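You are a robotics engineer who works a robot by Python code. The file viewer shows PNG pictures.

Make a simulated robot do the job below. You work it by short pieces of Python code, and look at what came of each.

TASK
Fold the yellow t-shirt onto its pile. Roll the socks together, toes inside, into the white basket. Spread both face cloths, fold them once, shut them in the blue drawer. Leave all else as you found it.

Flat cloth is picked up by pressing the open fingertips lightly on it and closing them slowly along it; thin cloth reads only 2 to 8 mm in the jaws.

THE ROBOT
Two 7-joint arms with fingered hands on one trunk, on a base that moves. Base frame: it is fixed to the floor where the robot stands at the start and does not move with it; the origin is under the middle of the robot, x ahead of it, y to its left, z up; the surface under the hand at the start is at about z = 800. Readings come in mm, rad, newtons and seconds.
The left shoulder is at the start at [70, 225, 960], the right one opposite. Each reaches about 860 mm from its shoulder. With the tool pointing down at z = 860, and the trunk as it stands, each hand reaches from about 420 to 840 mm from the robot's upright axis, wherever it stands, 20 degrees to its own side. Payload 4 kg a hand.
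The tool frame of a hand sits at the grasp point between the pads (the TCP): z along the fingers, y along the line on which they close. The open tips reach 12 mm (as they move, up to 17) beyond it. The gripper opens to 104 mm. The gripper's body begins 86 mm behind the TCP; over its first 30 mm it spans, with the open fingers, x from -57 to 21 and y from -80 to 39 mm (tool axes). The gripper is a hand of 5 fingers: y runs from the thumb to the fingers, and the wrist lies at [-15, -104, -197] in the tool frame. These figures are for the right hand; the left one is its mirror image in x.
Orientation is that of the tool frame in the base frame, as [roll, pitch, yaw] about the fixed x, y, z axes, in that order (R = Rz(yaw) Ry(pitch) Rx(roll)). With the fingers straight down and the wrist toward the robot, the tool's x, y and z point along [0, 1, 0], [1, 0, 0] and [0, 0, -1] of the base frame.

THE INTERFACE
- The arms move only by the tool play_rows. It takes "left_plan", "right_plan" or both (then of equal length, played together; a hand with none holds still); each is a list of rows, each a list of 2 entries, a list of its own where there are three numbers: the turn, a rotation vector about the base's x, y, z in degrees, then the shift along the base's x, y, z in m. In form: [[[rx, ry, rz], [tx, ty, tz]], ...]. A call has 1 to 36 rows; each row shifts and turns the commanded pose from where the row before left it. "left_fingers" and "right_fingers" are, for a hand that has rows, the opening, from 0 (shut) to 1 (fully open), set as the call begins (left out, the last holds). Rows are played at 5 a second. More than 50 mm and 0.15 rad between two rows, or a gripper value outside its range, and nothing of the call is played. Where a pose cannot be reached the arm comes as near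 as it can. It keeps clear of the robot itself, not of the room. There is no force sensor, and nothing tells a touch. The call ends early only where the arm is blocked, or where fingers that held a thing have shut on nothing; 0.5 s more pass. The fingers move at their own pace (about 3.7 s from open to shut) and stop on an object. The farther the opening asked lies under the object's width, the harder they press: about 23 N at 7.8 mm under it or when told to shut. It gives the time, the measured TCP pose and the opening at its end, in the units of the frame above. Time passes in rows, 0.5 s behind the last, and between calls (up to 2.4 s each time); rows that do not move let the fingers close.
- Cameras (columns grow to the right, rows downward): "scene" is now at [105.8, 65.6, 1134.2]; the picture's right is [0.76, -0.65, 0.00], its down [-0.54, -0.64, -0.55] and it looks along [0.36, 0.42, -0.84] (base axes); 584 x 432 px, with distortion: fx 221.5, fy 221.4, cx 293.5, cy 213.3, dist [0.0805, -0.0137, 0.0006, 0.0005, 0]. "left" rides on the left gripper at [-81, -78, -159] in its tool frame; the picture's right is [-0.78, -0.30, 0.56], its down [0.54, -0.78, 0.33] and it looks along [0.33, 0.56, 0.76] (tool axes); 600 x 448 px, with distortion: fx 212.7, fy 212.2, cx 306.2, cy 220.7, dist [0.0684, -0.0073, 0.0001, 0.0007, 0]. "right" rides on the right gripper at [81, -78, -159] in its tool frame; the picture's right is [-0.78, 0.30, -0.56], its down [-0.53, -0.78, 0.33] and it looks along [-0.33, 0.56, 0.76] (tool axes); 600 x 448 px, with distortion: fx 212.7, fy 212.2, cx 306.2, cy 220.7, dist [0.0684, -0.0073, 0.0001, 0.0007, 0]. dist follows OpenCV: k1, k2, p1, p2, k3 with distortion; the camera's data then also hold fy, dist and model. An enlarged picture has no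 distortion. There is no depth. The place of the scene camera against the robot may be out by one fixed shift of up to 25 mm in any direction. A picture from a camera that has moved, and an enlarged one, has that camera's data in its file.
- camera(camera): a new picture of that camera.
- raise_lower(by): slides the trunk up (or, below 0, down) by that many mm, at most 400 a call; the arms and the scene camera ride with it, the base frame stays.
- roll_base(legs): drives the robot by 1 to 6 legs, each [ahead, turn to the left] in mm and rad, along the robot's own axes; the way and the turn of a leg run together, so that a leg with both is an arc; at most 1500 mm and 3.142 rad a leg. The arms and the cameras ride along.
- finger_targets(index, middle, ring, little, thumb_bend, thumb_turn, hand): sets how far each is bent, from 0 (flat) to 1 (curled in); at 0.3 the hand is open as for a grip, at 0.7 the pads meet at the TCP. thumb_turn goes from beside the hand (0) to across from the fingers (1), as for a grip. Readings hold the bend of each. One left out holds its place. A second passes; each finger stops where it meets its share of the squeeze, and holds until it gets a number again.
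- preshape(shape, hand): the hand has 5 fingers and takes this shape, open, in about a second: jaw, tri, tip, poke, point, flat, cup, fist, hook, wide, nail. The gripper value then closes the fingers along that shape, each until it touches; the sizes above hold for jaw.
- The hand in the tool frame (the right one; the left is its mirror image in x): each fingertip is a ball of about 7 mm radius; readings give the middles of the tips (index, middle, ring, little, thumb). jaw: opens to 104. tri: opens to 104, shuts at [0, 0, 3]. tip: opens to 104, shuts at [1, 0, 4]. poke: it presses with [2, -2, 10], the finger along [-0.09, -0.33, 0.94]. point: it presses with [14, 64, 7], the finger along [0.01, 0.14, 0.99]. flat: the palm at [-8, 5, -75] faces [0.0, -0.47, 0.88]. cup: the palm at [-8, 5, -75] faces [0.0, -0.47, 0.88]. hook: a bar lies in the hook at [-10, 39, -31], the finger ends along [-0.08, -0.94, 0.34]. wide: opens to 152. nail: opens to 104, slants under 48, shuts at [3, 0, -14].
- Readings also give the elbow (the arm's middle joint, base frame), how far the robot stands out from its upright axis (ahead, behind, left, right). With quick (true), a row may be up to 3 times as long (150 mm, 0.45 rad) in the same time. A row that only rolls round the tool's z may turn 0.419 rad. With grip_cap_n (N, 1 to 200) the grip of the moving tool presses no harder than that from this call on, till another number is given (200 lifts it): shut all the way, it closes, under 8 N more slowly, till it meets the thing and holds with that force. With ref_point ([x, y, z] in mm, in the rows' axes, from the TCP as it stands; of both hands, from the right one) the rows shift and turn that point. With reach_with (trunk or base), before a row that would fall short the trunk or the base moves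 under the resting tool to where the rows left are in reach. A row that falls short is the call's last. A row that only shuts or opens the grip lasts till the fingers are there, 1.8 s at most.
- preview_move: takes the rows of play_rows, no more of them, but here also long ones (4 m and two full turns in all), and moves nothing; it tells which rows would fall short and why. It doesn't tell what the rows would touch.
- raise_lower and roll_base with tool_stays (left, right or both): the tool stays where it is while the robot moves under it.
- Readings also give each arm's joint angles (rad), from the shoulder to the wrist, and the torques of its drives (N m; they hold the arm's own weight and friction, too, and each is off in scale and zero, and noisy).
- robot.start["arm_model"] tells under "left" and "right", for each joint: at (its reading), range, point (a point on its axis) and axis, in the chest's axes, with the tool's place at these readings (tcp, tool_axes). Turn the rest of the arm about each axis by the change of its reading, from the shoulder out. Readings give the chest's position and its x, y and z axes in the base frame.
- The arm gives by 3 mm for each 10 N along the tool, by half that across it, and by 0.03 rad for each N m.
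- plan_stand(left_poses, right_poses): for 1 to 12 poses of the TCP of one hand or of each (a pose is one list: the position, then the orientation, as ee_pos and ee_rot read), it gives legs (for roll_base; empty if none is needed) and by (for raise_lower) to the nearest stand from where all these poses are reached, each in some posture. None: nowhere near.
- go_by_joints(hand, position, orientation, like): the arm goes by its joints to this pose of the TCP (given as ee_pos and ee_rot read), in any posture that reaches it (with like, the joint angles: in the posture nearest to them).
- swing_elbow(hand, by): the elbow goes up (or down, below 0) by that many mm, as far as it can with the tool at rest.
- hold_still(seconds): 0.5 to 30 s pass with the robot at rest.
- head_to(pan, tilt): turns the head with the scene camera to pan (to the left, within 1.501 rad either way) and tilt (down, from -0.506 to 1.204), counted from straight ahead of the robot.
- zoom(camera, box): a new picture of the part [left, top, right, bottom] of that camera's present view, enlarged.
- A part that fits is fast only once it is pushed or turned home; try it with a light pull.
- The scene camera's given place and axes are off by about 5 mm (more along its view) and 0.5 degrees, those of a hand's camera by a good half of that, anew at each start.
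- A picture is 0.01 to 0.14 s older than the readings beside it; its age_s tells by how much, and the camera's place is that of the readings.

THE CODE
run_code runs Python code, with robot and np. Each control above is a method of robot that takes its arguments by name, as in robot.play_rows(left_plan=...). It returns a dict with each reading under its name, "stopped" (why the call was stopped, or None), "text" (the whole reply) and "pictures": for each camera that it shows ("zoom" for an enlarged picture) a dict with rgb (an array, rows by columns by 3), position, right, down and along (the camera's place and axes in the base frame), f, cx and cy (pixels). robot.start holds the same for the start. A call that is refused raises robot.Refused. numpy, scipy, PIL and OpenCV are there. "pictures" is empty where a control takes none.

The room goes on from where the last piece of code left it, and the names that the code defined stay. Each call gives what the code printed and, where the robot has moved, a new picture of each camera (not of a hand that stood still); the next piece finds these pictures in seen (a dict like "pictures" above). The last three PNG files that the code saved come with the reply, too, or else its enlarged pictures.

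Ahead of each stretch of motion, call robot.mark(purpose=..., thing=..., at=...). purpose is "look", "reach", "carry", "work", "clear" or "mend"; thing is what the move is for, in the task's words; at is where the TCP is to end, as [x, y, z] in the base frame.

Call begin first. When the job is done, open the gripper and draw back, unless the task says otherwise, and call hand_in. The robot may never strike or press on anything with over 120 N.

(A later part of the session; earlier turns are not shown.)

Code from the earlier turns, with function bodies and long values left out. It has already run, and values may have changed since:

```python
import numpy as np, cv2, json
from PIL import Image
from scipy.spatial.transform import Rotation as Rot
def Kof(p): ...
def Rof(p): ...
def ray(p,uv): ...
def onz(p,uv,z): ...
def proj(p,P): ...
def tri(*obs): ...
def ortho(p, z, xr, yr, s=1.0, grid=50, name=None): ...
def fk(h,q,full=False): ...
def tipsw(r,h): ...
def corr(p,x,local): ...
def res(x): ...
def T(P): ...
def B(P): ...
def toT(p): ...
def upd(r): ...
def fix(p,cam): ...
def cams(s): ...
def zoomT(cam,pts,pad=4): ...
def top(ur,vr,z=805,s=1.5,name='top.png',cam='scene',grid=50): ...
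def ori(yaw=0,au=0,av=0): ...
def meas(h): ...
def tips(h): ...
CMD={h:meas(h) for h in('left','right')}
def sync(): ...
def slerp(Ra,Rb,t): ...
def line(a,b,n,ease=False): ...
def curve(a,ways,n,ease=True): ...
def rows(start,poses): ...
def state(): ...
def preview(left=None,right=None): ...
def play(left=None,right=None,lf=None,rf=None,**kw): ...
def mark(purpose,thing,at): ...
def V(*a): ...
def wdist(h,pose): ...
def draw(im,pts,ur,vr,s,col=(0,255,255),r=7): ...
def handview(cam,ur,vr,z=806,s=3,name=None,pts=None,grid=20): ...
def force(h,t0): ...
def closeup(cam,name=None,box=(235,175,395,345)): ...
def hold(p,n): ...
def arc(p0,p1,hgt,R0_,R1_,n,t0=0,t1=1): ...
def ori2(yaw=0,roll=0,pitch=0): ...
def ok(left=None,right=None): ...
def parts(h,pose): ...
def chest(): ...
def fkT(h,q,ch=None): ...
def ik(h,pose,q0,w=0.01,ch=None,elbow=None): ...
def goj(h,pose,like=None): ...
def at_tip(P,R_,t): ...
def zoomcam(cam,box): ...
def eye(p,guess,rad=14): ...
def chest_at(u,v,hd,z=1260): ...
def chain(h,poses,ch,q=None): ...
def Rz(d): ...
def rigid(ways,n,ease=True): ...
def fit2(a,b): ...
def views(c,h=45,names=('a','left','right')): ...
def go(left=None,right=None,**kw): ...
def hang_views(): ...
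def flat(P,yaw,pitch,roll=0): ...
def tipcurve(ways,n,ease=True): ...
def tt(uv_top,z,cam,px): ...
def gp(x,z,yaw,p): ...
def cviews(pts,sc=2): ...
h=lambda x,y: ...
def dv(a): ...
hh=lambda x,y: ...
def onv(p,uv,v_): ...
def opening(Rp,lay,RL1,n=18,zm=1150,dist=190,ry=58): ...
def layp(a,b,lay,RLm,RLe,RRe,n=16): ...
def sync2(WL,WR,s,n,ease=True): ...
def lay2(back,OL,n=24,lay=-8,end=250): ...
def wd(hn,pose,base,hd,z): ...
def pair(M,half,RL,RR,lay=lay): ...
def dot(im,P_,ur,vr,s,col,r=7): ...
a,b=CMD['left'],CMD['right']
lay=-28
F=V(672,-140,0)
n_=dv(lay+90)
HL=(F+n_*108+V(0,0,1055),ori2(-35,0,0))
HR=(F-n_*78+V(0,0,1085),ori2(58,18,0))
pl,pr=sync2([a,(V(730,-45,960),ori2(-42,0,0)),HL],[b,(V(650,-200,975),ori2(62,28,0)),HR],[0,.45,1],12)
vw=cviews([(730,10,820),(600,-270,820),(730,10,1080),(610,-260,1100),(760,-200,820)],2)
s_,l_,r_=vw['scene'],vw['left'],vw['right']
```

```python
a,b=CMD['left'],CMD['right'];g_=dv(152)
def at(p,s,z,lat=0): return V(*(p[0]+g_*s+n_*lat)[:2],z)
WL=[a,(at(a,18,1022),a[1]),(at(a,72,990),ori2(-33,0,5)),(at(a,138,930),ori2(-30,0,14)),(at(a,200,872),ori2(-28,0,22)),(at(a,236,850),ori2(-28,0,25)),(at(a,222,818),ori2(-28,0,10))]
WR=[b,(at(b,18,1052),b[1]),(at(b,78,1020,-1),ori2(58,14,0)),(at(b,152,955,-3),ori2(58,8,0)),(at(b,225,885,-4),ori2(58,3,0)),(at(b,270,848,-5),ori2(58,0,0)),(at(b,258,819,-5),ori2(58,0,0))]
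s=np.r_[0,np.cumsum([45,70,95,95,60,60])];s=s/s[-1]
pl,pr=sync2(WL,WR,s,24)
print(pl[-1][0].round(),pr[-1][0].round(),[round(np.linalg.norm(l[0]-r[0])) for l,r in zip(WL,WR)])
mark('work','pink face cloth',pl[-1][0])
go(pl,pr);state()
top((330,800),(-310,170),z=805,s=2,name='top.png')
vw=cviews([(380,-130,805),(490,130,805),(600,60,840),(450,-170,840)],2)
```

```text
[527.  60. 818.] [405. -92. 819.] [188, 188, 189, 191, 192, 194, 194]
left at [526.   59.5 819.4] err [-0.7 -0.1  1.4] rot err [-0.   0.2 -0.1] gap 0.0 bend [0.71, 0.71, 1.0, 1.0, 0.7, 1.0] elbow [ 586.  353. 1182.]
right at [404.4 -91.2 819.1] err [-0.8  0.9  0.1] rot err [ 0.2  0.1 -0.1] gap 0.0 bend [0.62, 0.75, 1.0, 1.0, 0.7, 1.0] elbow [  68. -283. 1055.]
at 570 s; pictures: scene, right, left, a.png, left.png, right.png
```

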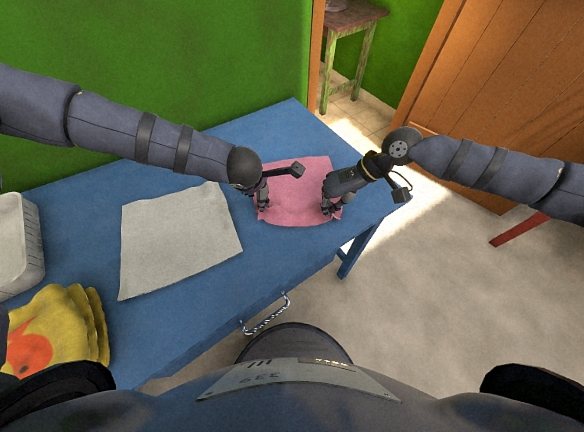

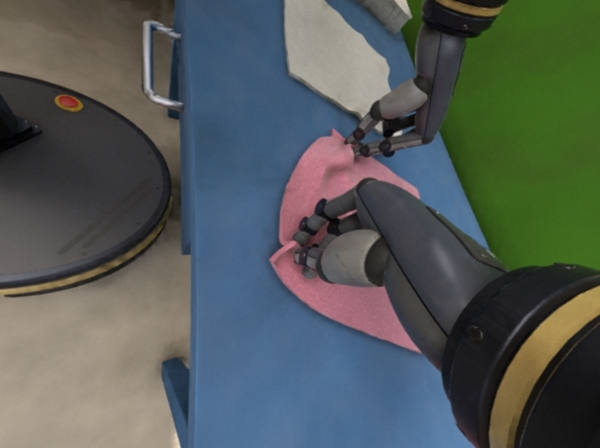

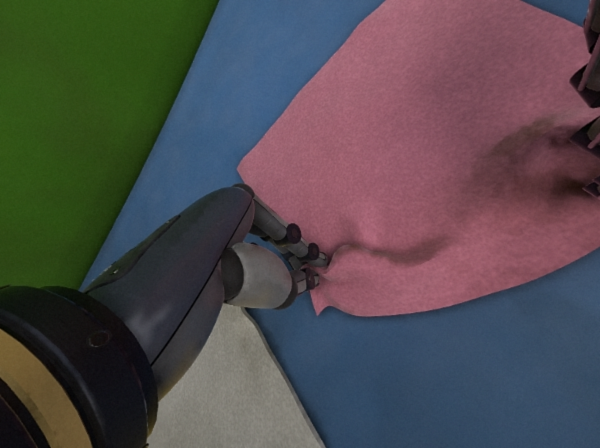

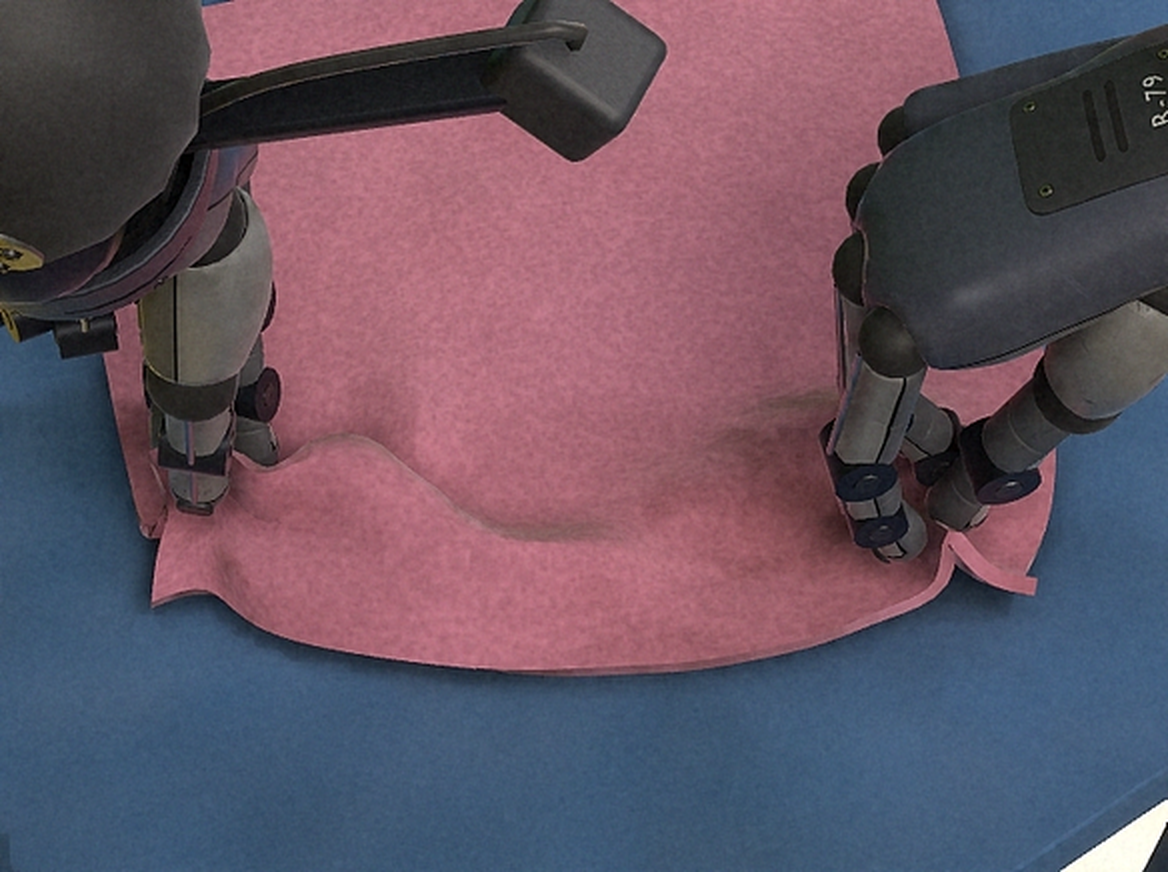

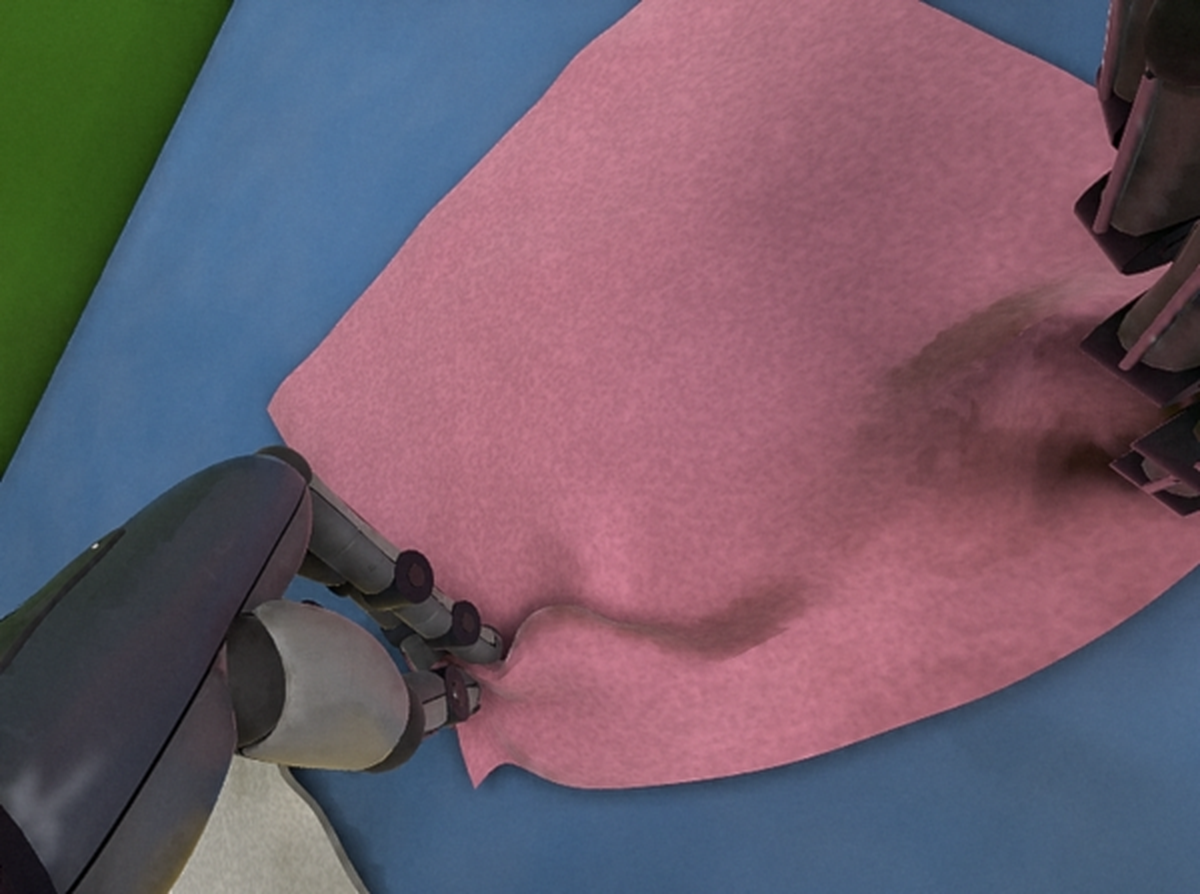

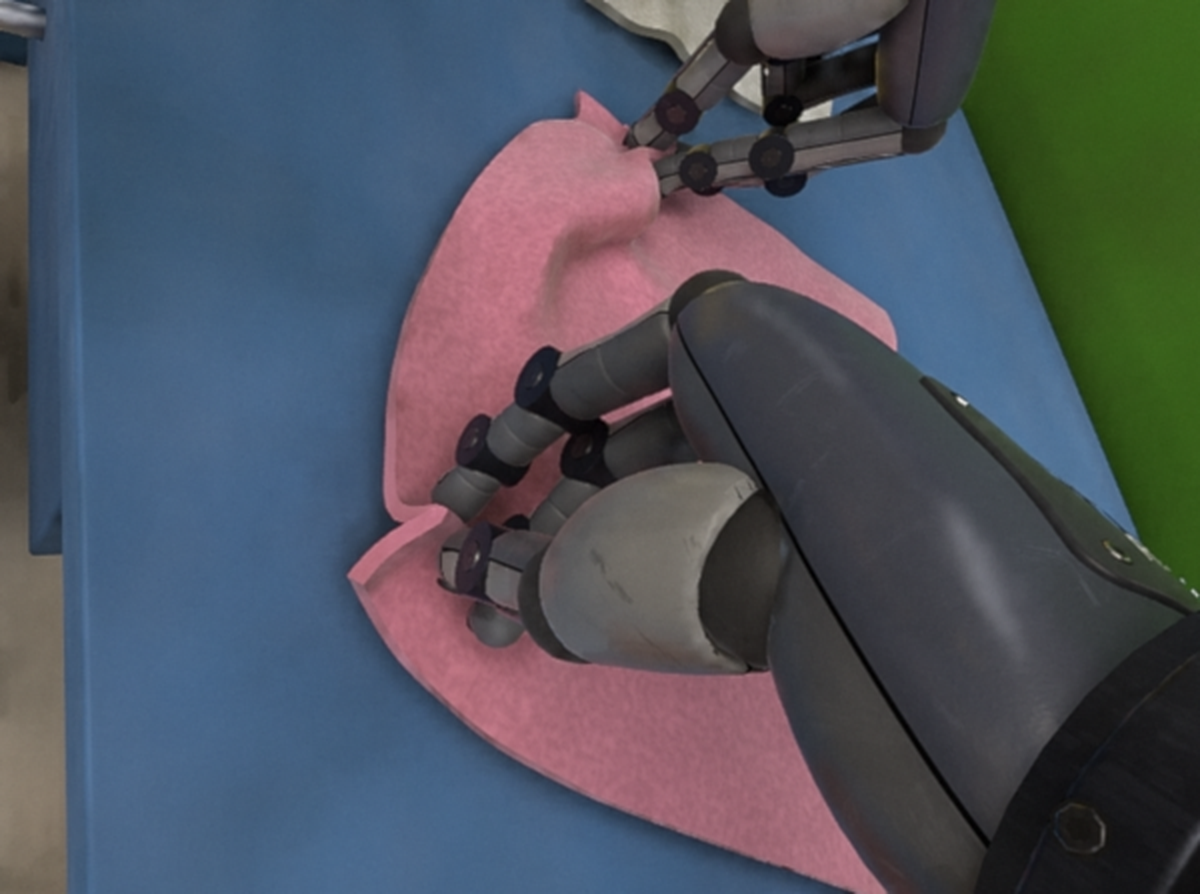

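```python
a,b=CMD['left'],CMD['right']
a1=(V(*(a[0]+dv(142)*28)[:2],813.5),ori2(-32,0,-4));b1=(V(*(b[0]-dv(52)*19)[:2],814),ori2(55,0,-4))
a0=(V(*(a[0]+dv(142)*7)[:2],814.5),ori2(-30,0,0));b0=(V(*(b[0]-dv(52)*6)[:2],815),ori2(56,0,-3))
pl=line(a,a0,2)+line(a0,a1,7)+curve(a1,[(a1[0]+V(0,0,35),a1[1]),(V(690,25,930),ori2(-45,0,0))],9)
pr=line(b,b0,2)+line(b0,b1,5)+hold(b1,2)+curve(b1,[(b1[0]+V(0,0,35),b1[1]),(V(545,-235,930),ori2(-10,0,0))],9)
pr=line(b,b0,2)+line(b0,b1,5)+curve(b1,[(b1[0]+V(0,0,35),b1[1]),(V(545,-235,930),ori2(-10,0,0))],11)
mark('clear','pink face cloth',pl[-1][0])
go(pl,pr,lf=0.45,rf=0.45);state()
pk=top((330,800),(-310,170),z=805,s=2,name='top.png')
```

```text
left at [690.8  25.1 930.8] err [0.8 0.1 0.8] rot err [-0.1  0.1 -0.2] gap 45.4 bend [0.52, 0.52, 0.95, 0.96, 0.53, 1.0] elbow [ 580.  400. 1229.]
right at [ 544.5 -234.5  929.2] err [-0.5  0.5 -0.8] rot err [0.1 0.1 0.2] gap 46.9 bend [0.52, 0.52, 0.95, 0.96, 0.5, 1.0] elbow [ 131. -274. 1118.]
at 574 s; pictures: scene, right, left, top.png
```

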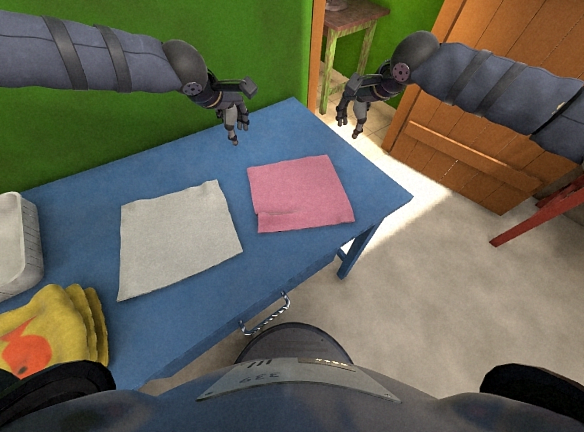

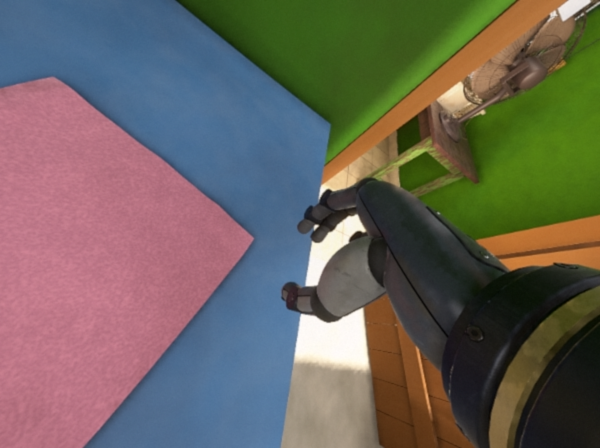

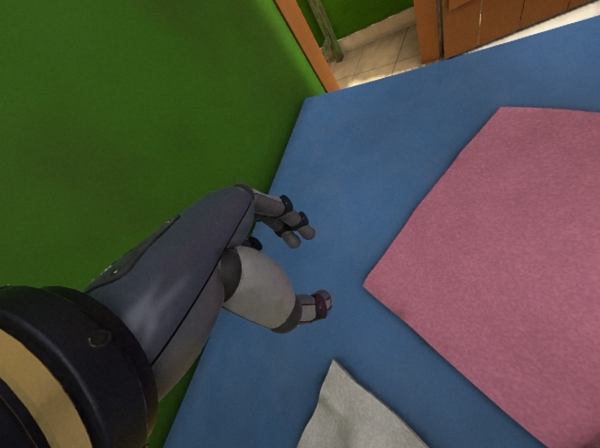

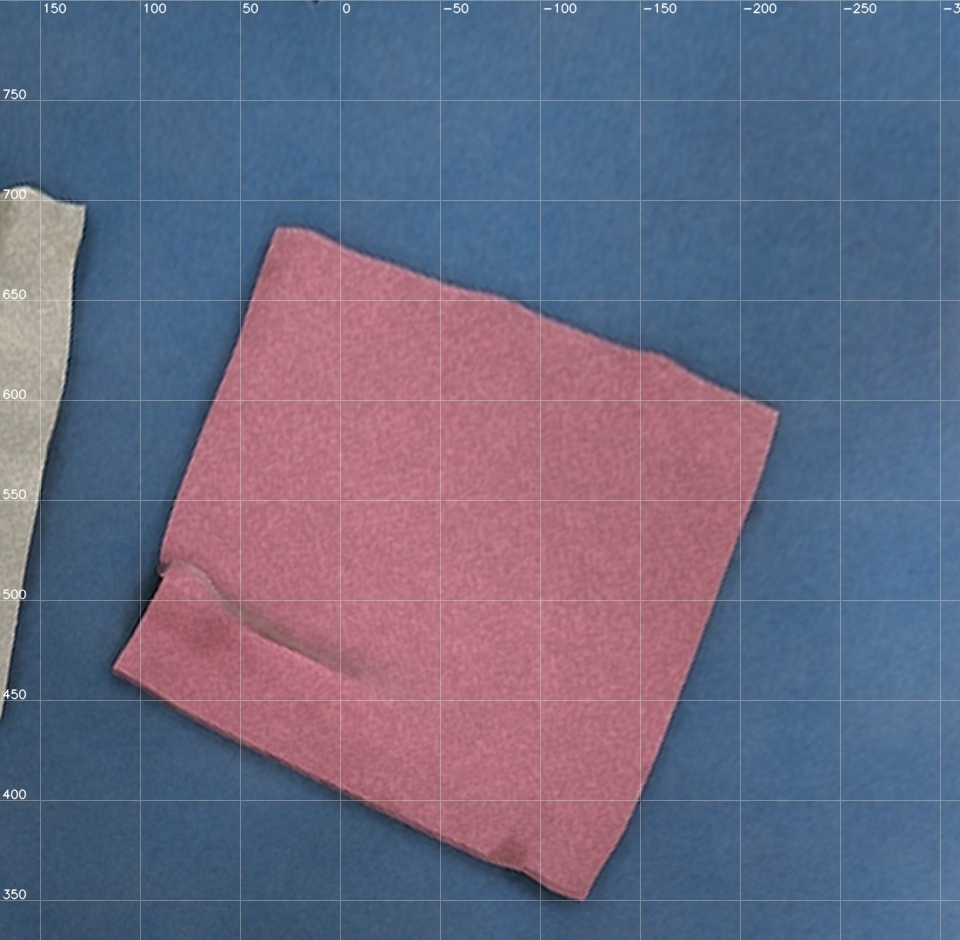

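```python
p_=zoomT('scene',[(440,130,805),(540,120,820),(420,-20,805),(520,-30,820)])
Image.fromarray(p_['rgb']).resize((1168,864),Image.LANCZOS).save('a.png')
pl_=fix(seen['left'],'left');pr_=fix(seen['right'],'right')
print('P4',onz(pl_,(363,286),805).round(),onz(pr_,(52,77),805).round(),'P3',onz(pr_,(254,238),805).round(),onz(pl_,(500,107),805).round(),'B',onz(pl_,(333,359),805).round())
```

```text
P4 [683.  30. 805.] [684.  33. 805.] P3 [ 595. -220.  805.] [ 594. -223.  805.] B [694. 126. 805.]
at 574 s; pictures: a.png
```

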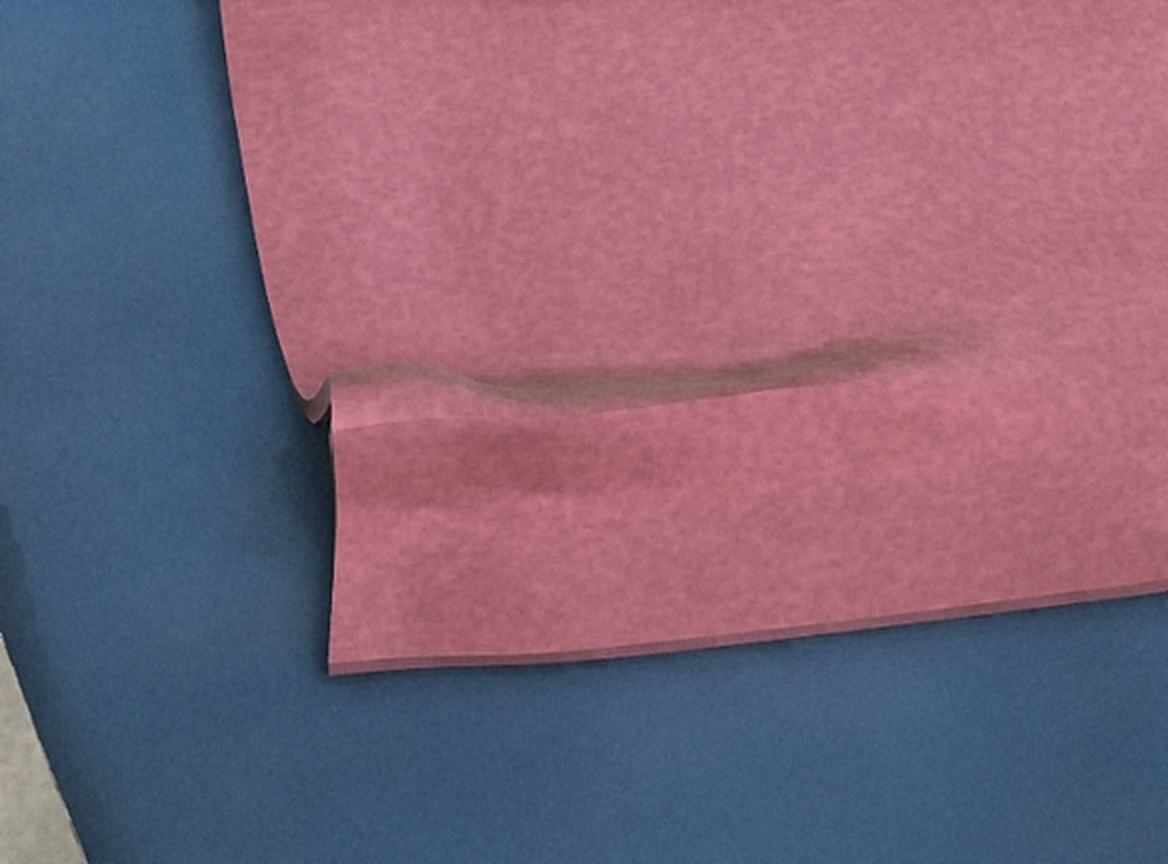

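```python
Rs=ori2(-25,0,18);toff=V(2.5,30,4)
S0=at_tip(V(470,83,809),Rs,toff);S1=at_tip(V(470,83,809)+dv(162)*32,Rs,toff)
mark('reach','pink face cloth',S0[0])
upd(robot.roll_base(legs=[[-110,0.08]],tool_stays='right'));sync();state()
print(chest()[0].round(),np.degrees(np.arctan2(chest()[1][1,0],chest()[1][0,0])).round(1))
pk=top((330,800),(-310,170),z=805,s=2,name='top.png')
```

```text
left at [613.8 131.1 930.7] err [0. 0. 0.] rot err [0. 0. 0.] gap 45.4 bend [0.52, 0.52, 0.95, 0.96, 0.53, 1.0] elbow [ 474.  496. 1230.]
right at [ 544.  -235.8  928.8] err [0. 0. 0.] rot err [0. 0. 0.] gap 46.9 bend [0.52, 0.52, 0.95, 0.96, 0.5, 1.0] elbow [ 133. -178. 1113.]
[ -14.  315. 1134.] -29.7
at 577 s; pictures: scene, left, top.png
```

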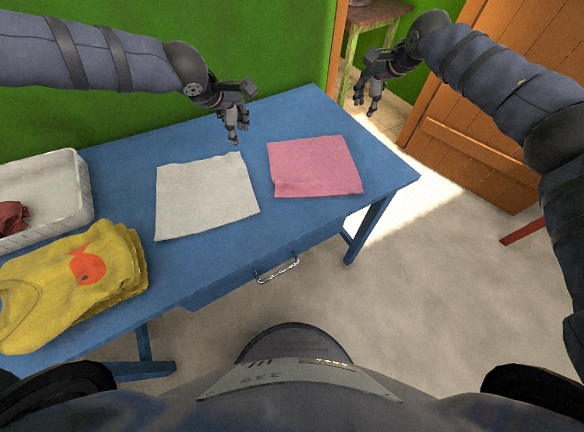

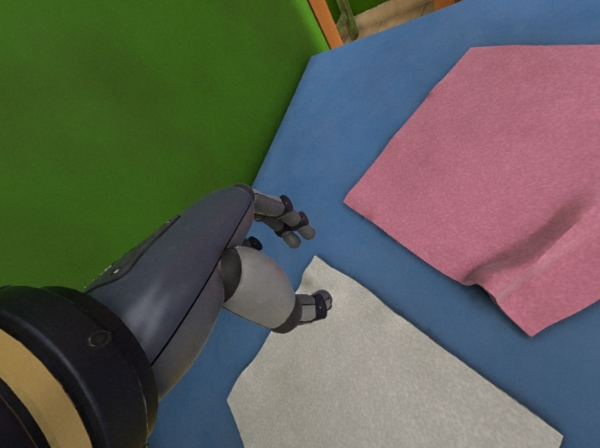

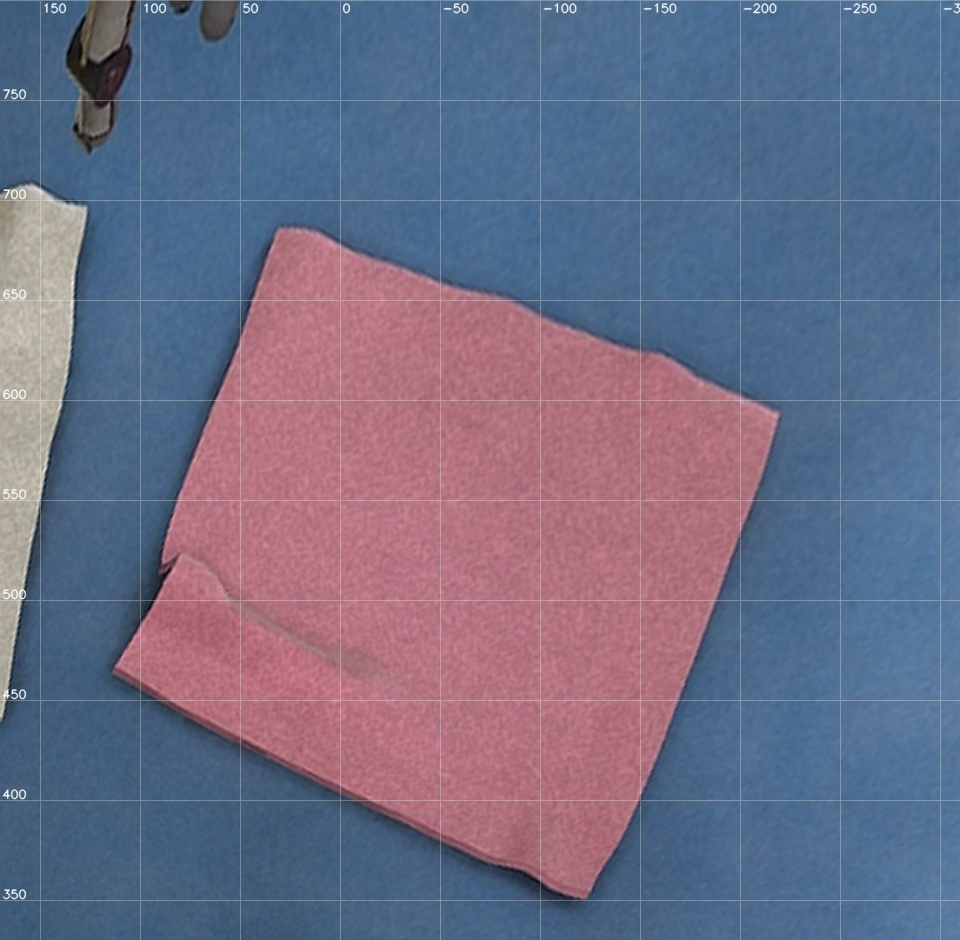

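```python
e_=dv(-20);n_=dv(70)
P4=V(684,31,0);P3=V(594,-220,0)
GL=(P4-41*e_-24*n_+V(0,0,811.5),ori2(-38,0,0));GR=(P3-41*e_+24*n_+V(0,0,811.5),ori2(-2,0,0))
mark('work','pink face cloth',S1[0])
pl=curve(CMD['left'],[(S0[0]+V(22,0,45),Rs),S0],9)+line(S0,S1,4,True)
go(left=pl,lf=0.48);state()
mark('reach','pink face cloth',GL[0])
up=lambda G,dz:(G[0]+V(0,0,dz),G[1])
go(curve(S1,[(S1[0]+V(8,-3,35),Rs),(V(560,55,885),ori2(-33,0,6)),up(GL,45)],10),line(CMD['right'],up(GR,45),10,True),rf=0.48)
pk=top((330,800),(-310,170),z=805,s=2,name='top.png')
```

```text
left at [415.1 101.2 824.2] err [ 1.3 -1.   2.1] rot err [-0.6 -0.6 -0.3] gap 49.4 bend [0.5, 0.51, 0.95, 0.96, 0.52, 1.0] elbow [ 468.  385. 1205.]
right at [ 543.8 -235.6  928.8] err [-0.1  0.2  0. ] rot err [0. 0. 0.] gap 46.9 bend [0.52, 0.52, 0.95, 0.96, 0.5, 1.0] elbow [ 133. -178. 1113.]
at 583 s; pictures: scene, right, left, top.png
```

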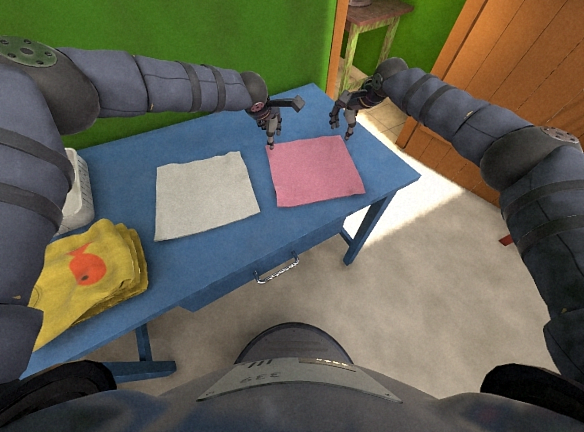

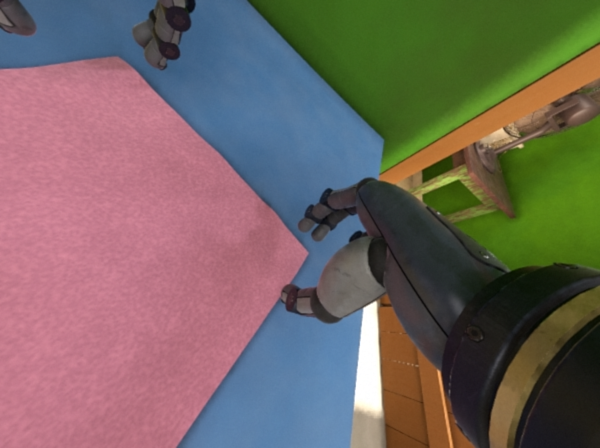

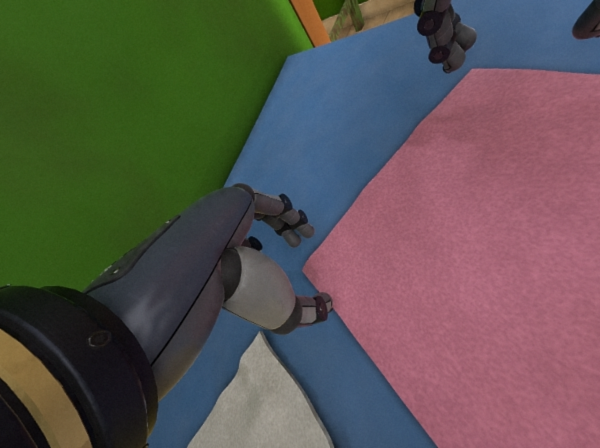

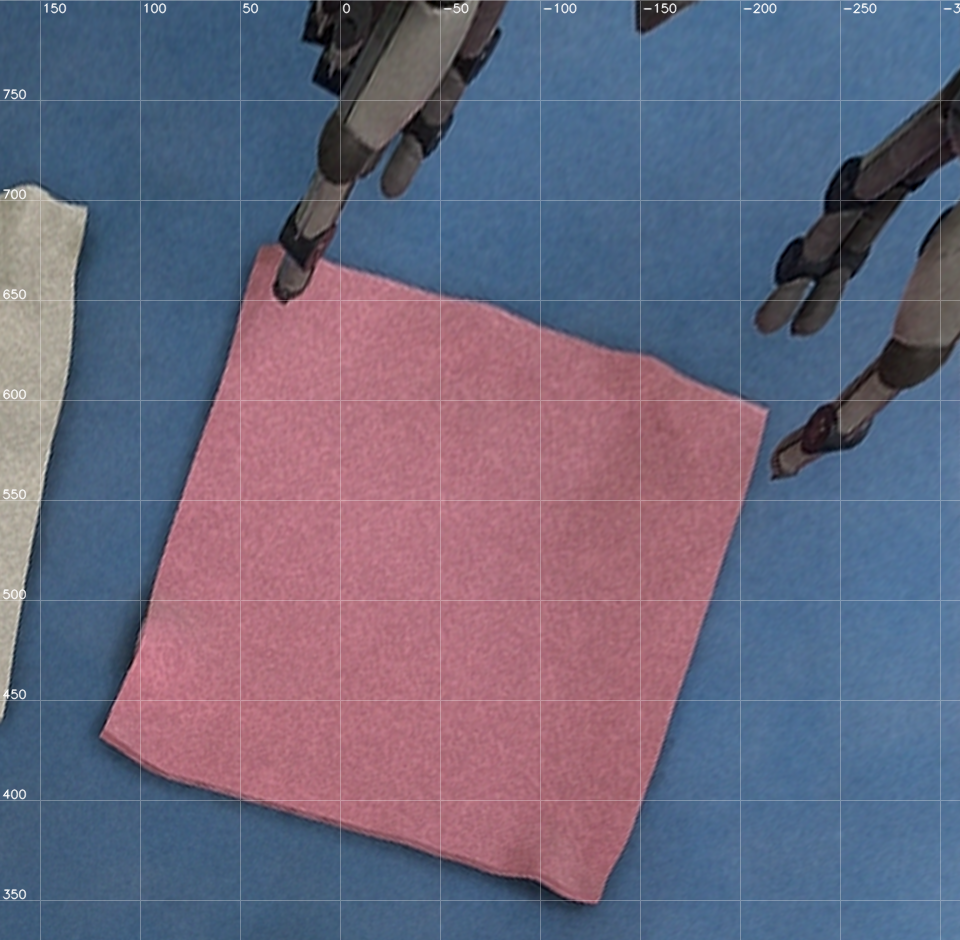

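```python
pl_=zoomT('left',[(640,70,805),(700,50,805),(690,-30,805),(600,0,805),(600,70,805)]);pr_=zoomT('right',[(620,-150,805),(610,-230,805),(520,-210,805),(540,-140,805)])
imL=ortho(pl_,805,(590,710),(-40,80),5,grid=20);imR=ortho(pr_,805,(510,630),(-240,-120),5,grid=20)
e_=dv(-18);n_=dv(72)
P4=V(676,39,0);P3=V(595,-214,0)
GL=(P4-34*e_-23*n_+V(0,0,811.5),ori2(-36,0,0));GR=(P3-34*e_+23*n_+V(0,0,811.5),ori2(0,0,0))
def tipsat(hn,G,half):
    sg=-1 if hn=='left' else 1
    return [G[0]+G[1]@V(*t) for t in((sg*6,half,4),(-sg*11,half,4),(0,-half-1,3))]
for X in tipsat('left',GL,28.5): dot(imL,X,(590,710),(-40,80),5,(255,255,0))
for X in tipsat('right',GR,28.5): dot(imR,X,(510,630),(-240,-120),5,(255,255,0))
Image.fromarray(np.hstack([imL,imR])).save('top.png')
def foldpath(GL,GR,e,s0,s1,sf,H=68,th=-50,zend=826,n=16):
    """GL,GR: poses at the start (TCP at cloth coordinate s0); ends at s1"""
    ax=np.cross(V(0,0,1),e);out=[[],[]]
    ts=np.arange(1,n+1)/n;ts=0.5*ts+0.5*(ts*ts*(3-2*ts))
    for t in ts:
        s=s0+(s1-s0)*(1-np.cos(np.pi*t))/2;z=813+(zend-813)*t+H*np.sin(np.pi*t)
        Rp=Rot.from_rotvec(ax*np.radians(th*min(1,t*1.25))).as_matrix()
        for o,G in zip(out,(GL,GR)): o.append((V(*(G[0]+e*(s-s0))[:2],z),Rp@G[1]))
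    return out
CL=(GL[0]-22*e_,GL[1]);CR=(GR[0]-22*e_,GR[1])
fl,fr=foldpath(CL,CR,e_,205,55,130)
print(fl[-1][0].round(),fr[-1][0].round(),parts('left',fl[-1]),parts('right',fr[-1]))
print(ok(line(CMD['left'],GL,3)+[CL]+fl,line(CMD['right'],GR,3)+[CR]+fr))
```

```text
[473.  81. 826.] [ 406. -128.  826.] {'cam': array([280.,  88., 852.]), 'wrist': array([238., 217., 885.])} {'cam': array([246., -21., 852.]), 'wrist': array([ 136., -100.,  885.])}
['every row is in reach']
at 583 s; pictures: scene, top.png
```

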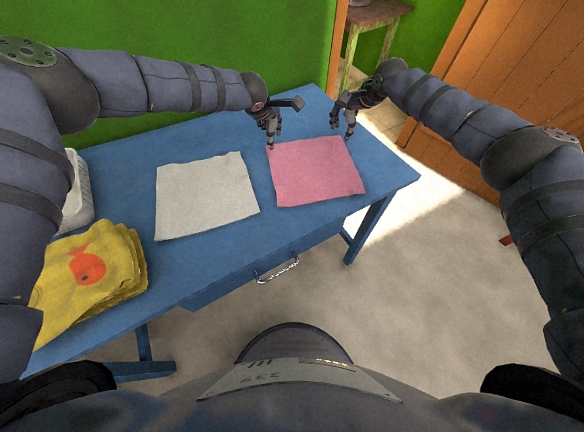

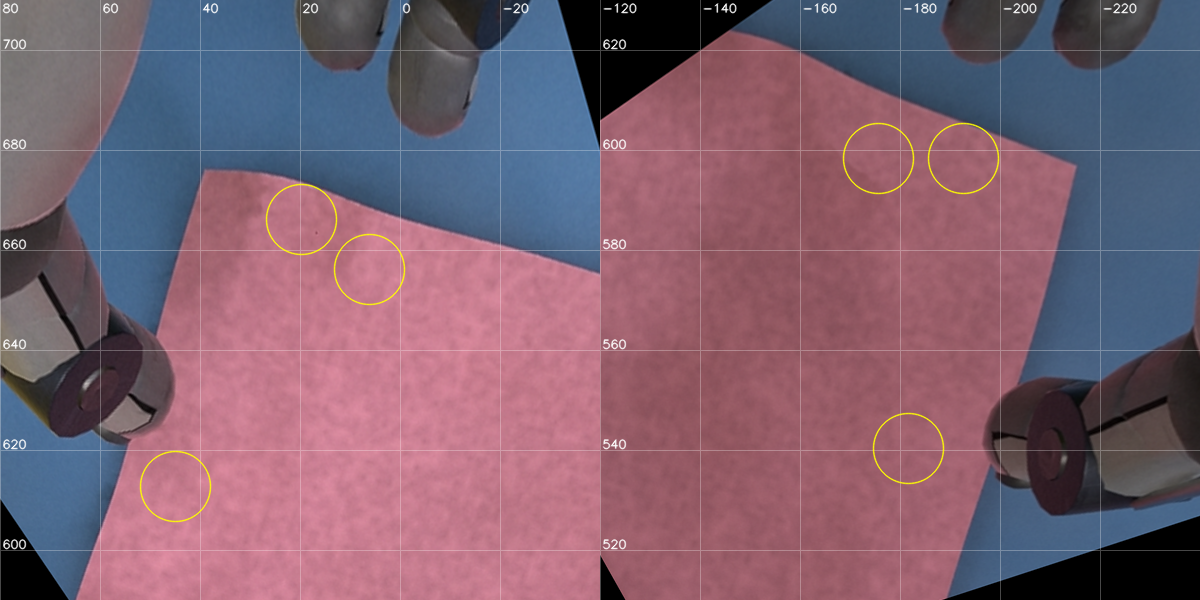

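```python
GL=(GL[0]+3.5*e_,GL[1]);GR=(GR[0]+3.5*e_-2*n_,GR[1])
mark('reach','pink face cloth',GL[0])
go(line(CMD['left'],GL,5,True),line(CMD['right'],GR,5,True),lf=0.42,rf=0.42);state()
CL=(GL[0]-20*e_-5*n_,GL[1]);CR=(GR[0]-20*e_+5*n_,GR[1])
go(line(GL,CL,7)+hold(CL,2),line(GR,CR,7)+hold(CR,2),lf=0,rf=0,grip_cap_n=20);state()
fl,fr=foldpath(CL,CR,e_,210,50,130,n=18)
mark('work','pink face cloth',fl[-1][0])
go(fl[:7],fr[:7]);state()
vw=cviews([(430,130,805),(340,-140,805),(680,60,880),(590,-230,880)],2)
```

```text
left at [639.5  26.7 814.5] err [-0.4  0.2  3. ] rot err [-0.4 -0.1 -0.3] gap 43.9 bend [0.53, 0.53, 0.95, 0.96, 0.53, 1.0] elbow [ 470.  366. 1144.]
right at [ 572.3 -184.5  814.5] err [-0.2  0.1  3. ] rot err [-0.2 -0.2  0.1] gap 43.6 bend [0.53, 0.54, 0.95, 0.96, 0.53, 1.0] elbow [ 167. -135. 1053.]
left at [619.7  27.8 815.7] err [ 0.4 -0.1  4.2] rot err [-0.3 -0.2 -0.3] gap 0.0 bend [0.68, 0.7, 0.95, 0.96, 0.68, 1.0] elbow [ 471.  371. 1151.]
right at [ 555.9 -173.4  816.1] err [0.9 0.3 4.6] rot err [-0.1 -0.4 -0. ] gap 0.0 bend [0.67, 0.69, 0.95, 0.96, 0.7, 1.0] elbow [ 145. -157. 1051.]
left at [574.5  42.3 880.1] err [-0.6 -0.1  0.6] rot err [-0.2 -0.1  0.1] gap 0.0 bend [0.69, 0.71, 1.0, 1.0, 0.68, 1.0] elbow [ 478.  404. 1178.]
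right at [ 510.  -159.1  880. ] err [-0.8  0.2  0.5] rot err [-0.   0.   0.1] gap 0.0 bend [0.68, 0.7, 1.0, 1.0, 0.7, 1.0] elbow [  37. -216. 1048.]
at 589 s; pictures: scene, right, left, a.png, left.png, right.png
```

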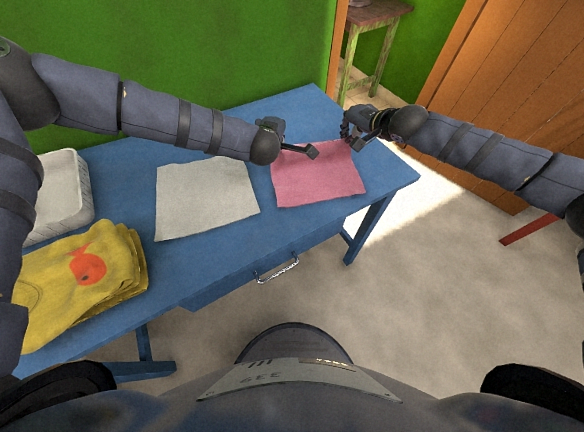

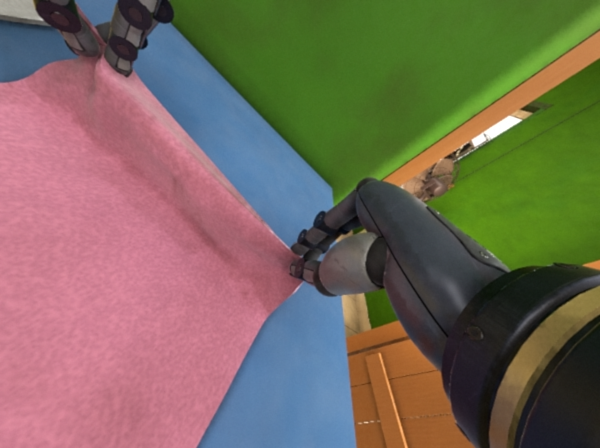

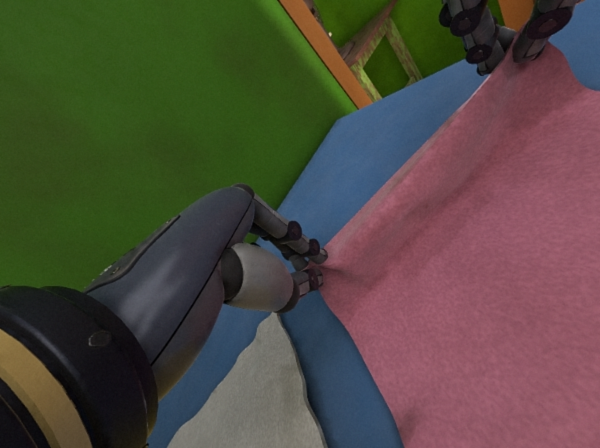

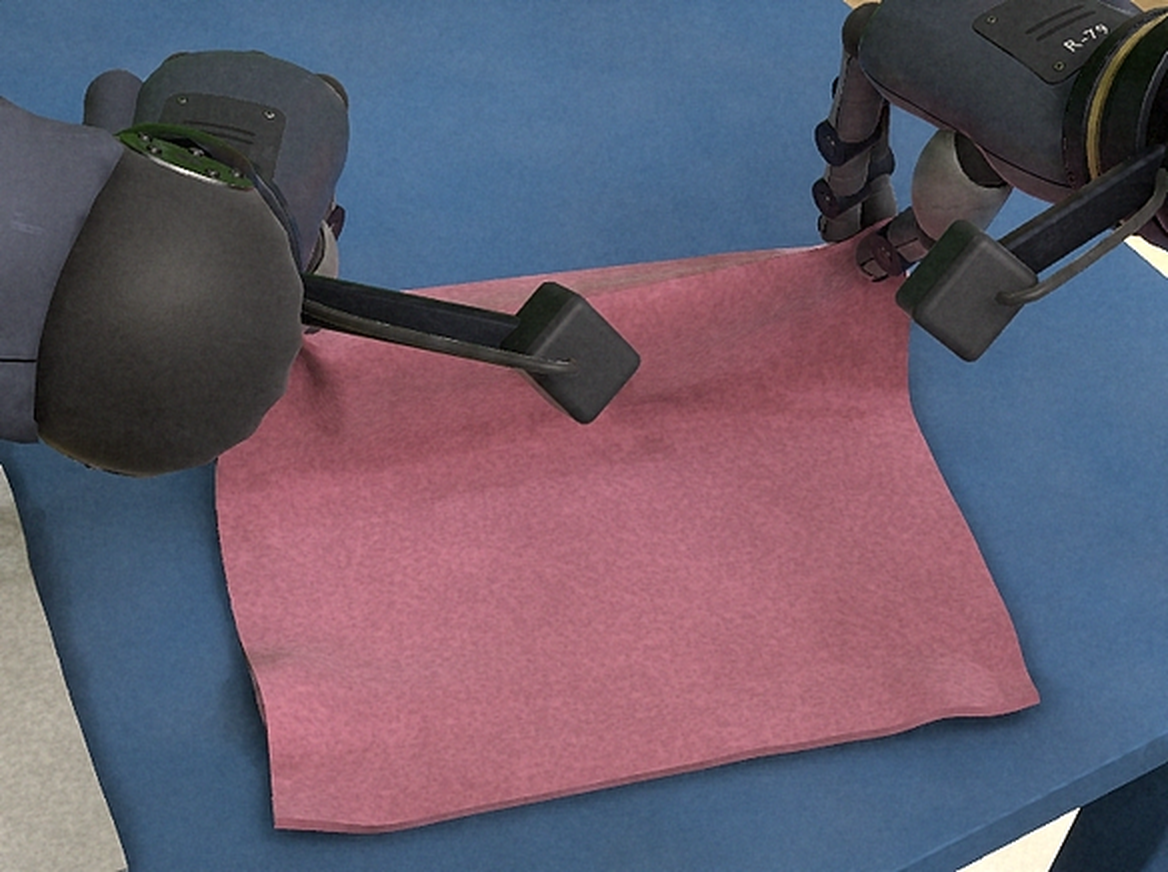

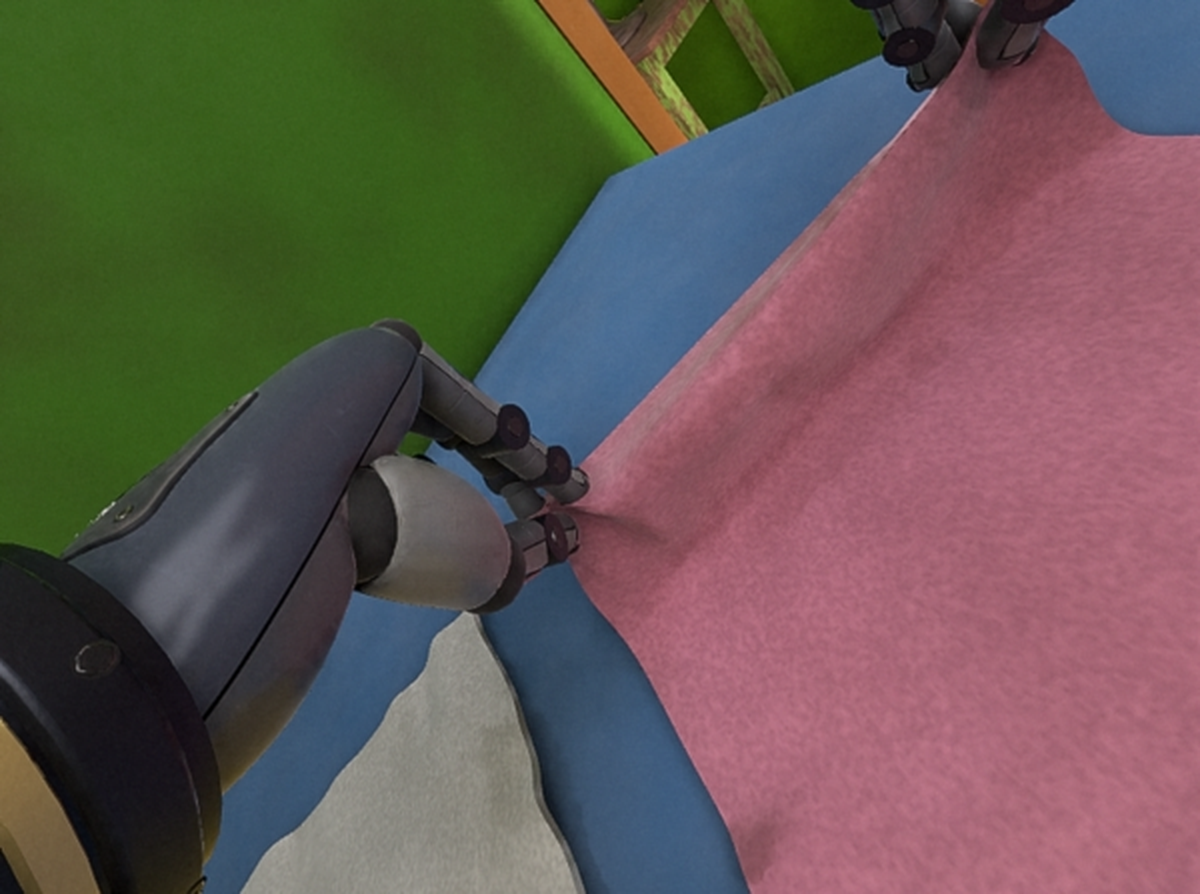

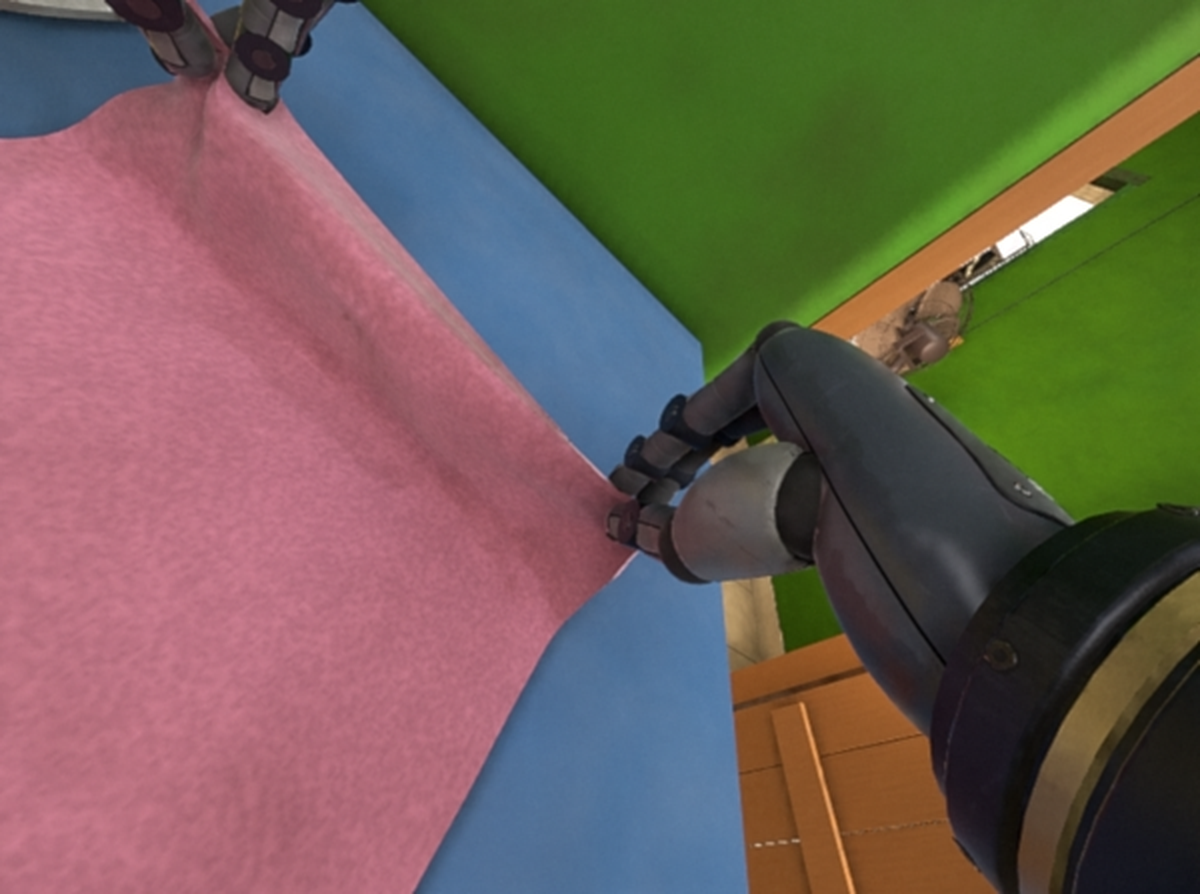

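```python
fl,fr=foldpath(CL,CR,e_,210,45,130,n=18,zend=825)
go(fl[7:],fr[7:]);state()
pk=top((330,650),(-250,170),z=810,s=2.3,name='top.png')
vw2=cviews([(430,130,805),(340,-140,805),(560,90,840),(470,-190,840)],2)
Image.open('top.png').save('a.png')
```

```text
left at [461.4  79.2 827.4] err [-1.   0.3  2.4] rot err [-0.1 -0.2 -0. ] gap 0.0 bend [0.69, 0.71, 1.0, 1.0, 0.68, 1.0] elbow [ 460.  388. 1031.]
right at [ 397.  -122.3  825.3] err [-1.1  0.3  0.3] rot err [ 0.1 -0.1  0.2] gap 0.0 bend [0.68, 0.7, 1.0, 1.0, 0.7, 1.0] elbow [-125. -148.  907.]
at 591 s; pictures: scene, right, left, left.png, right.png, a.png
```

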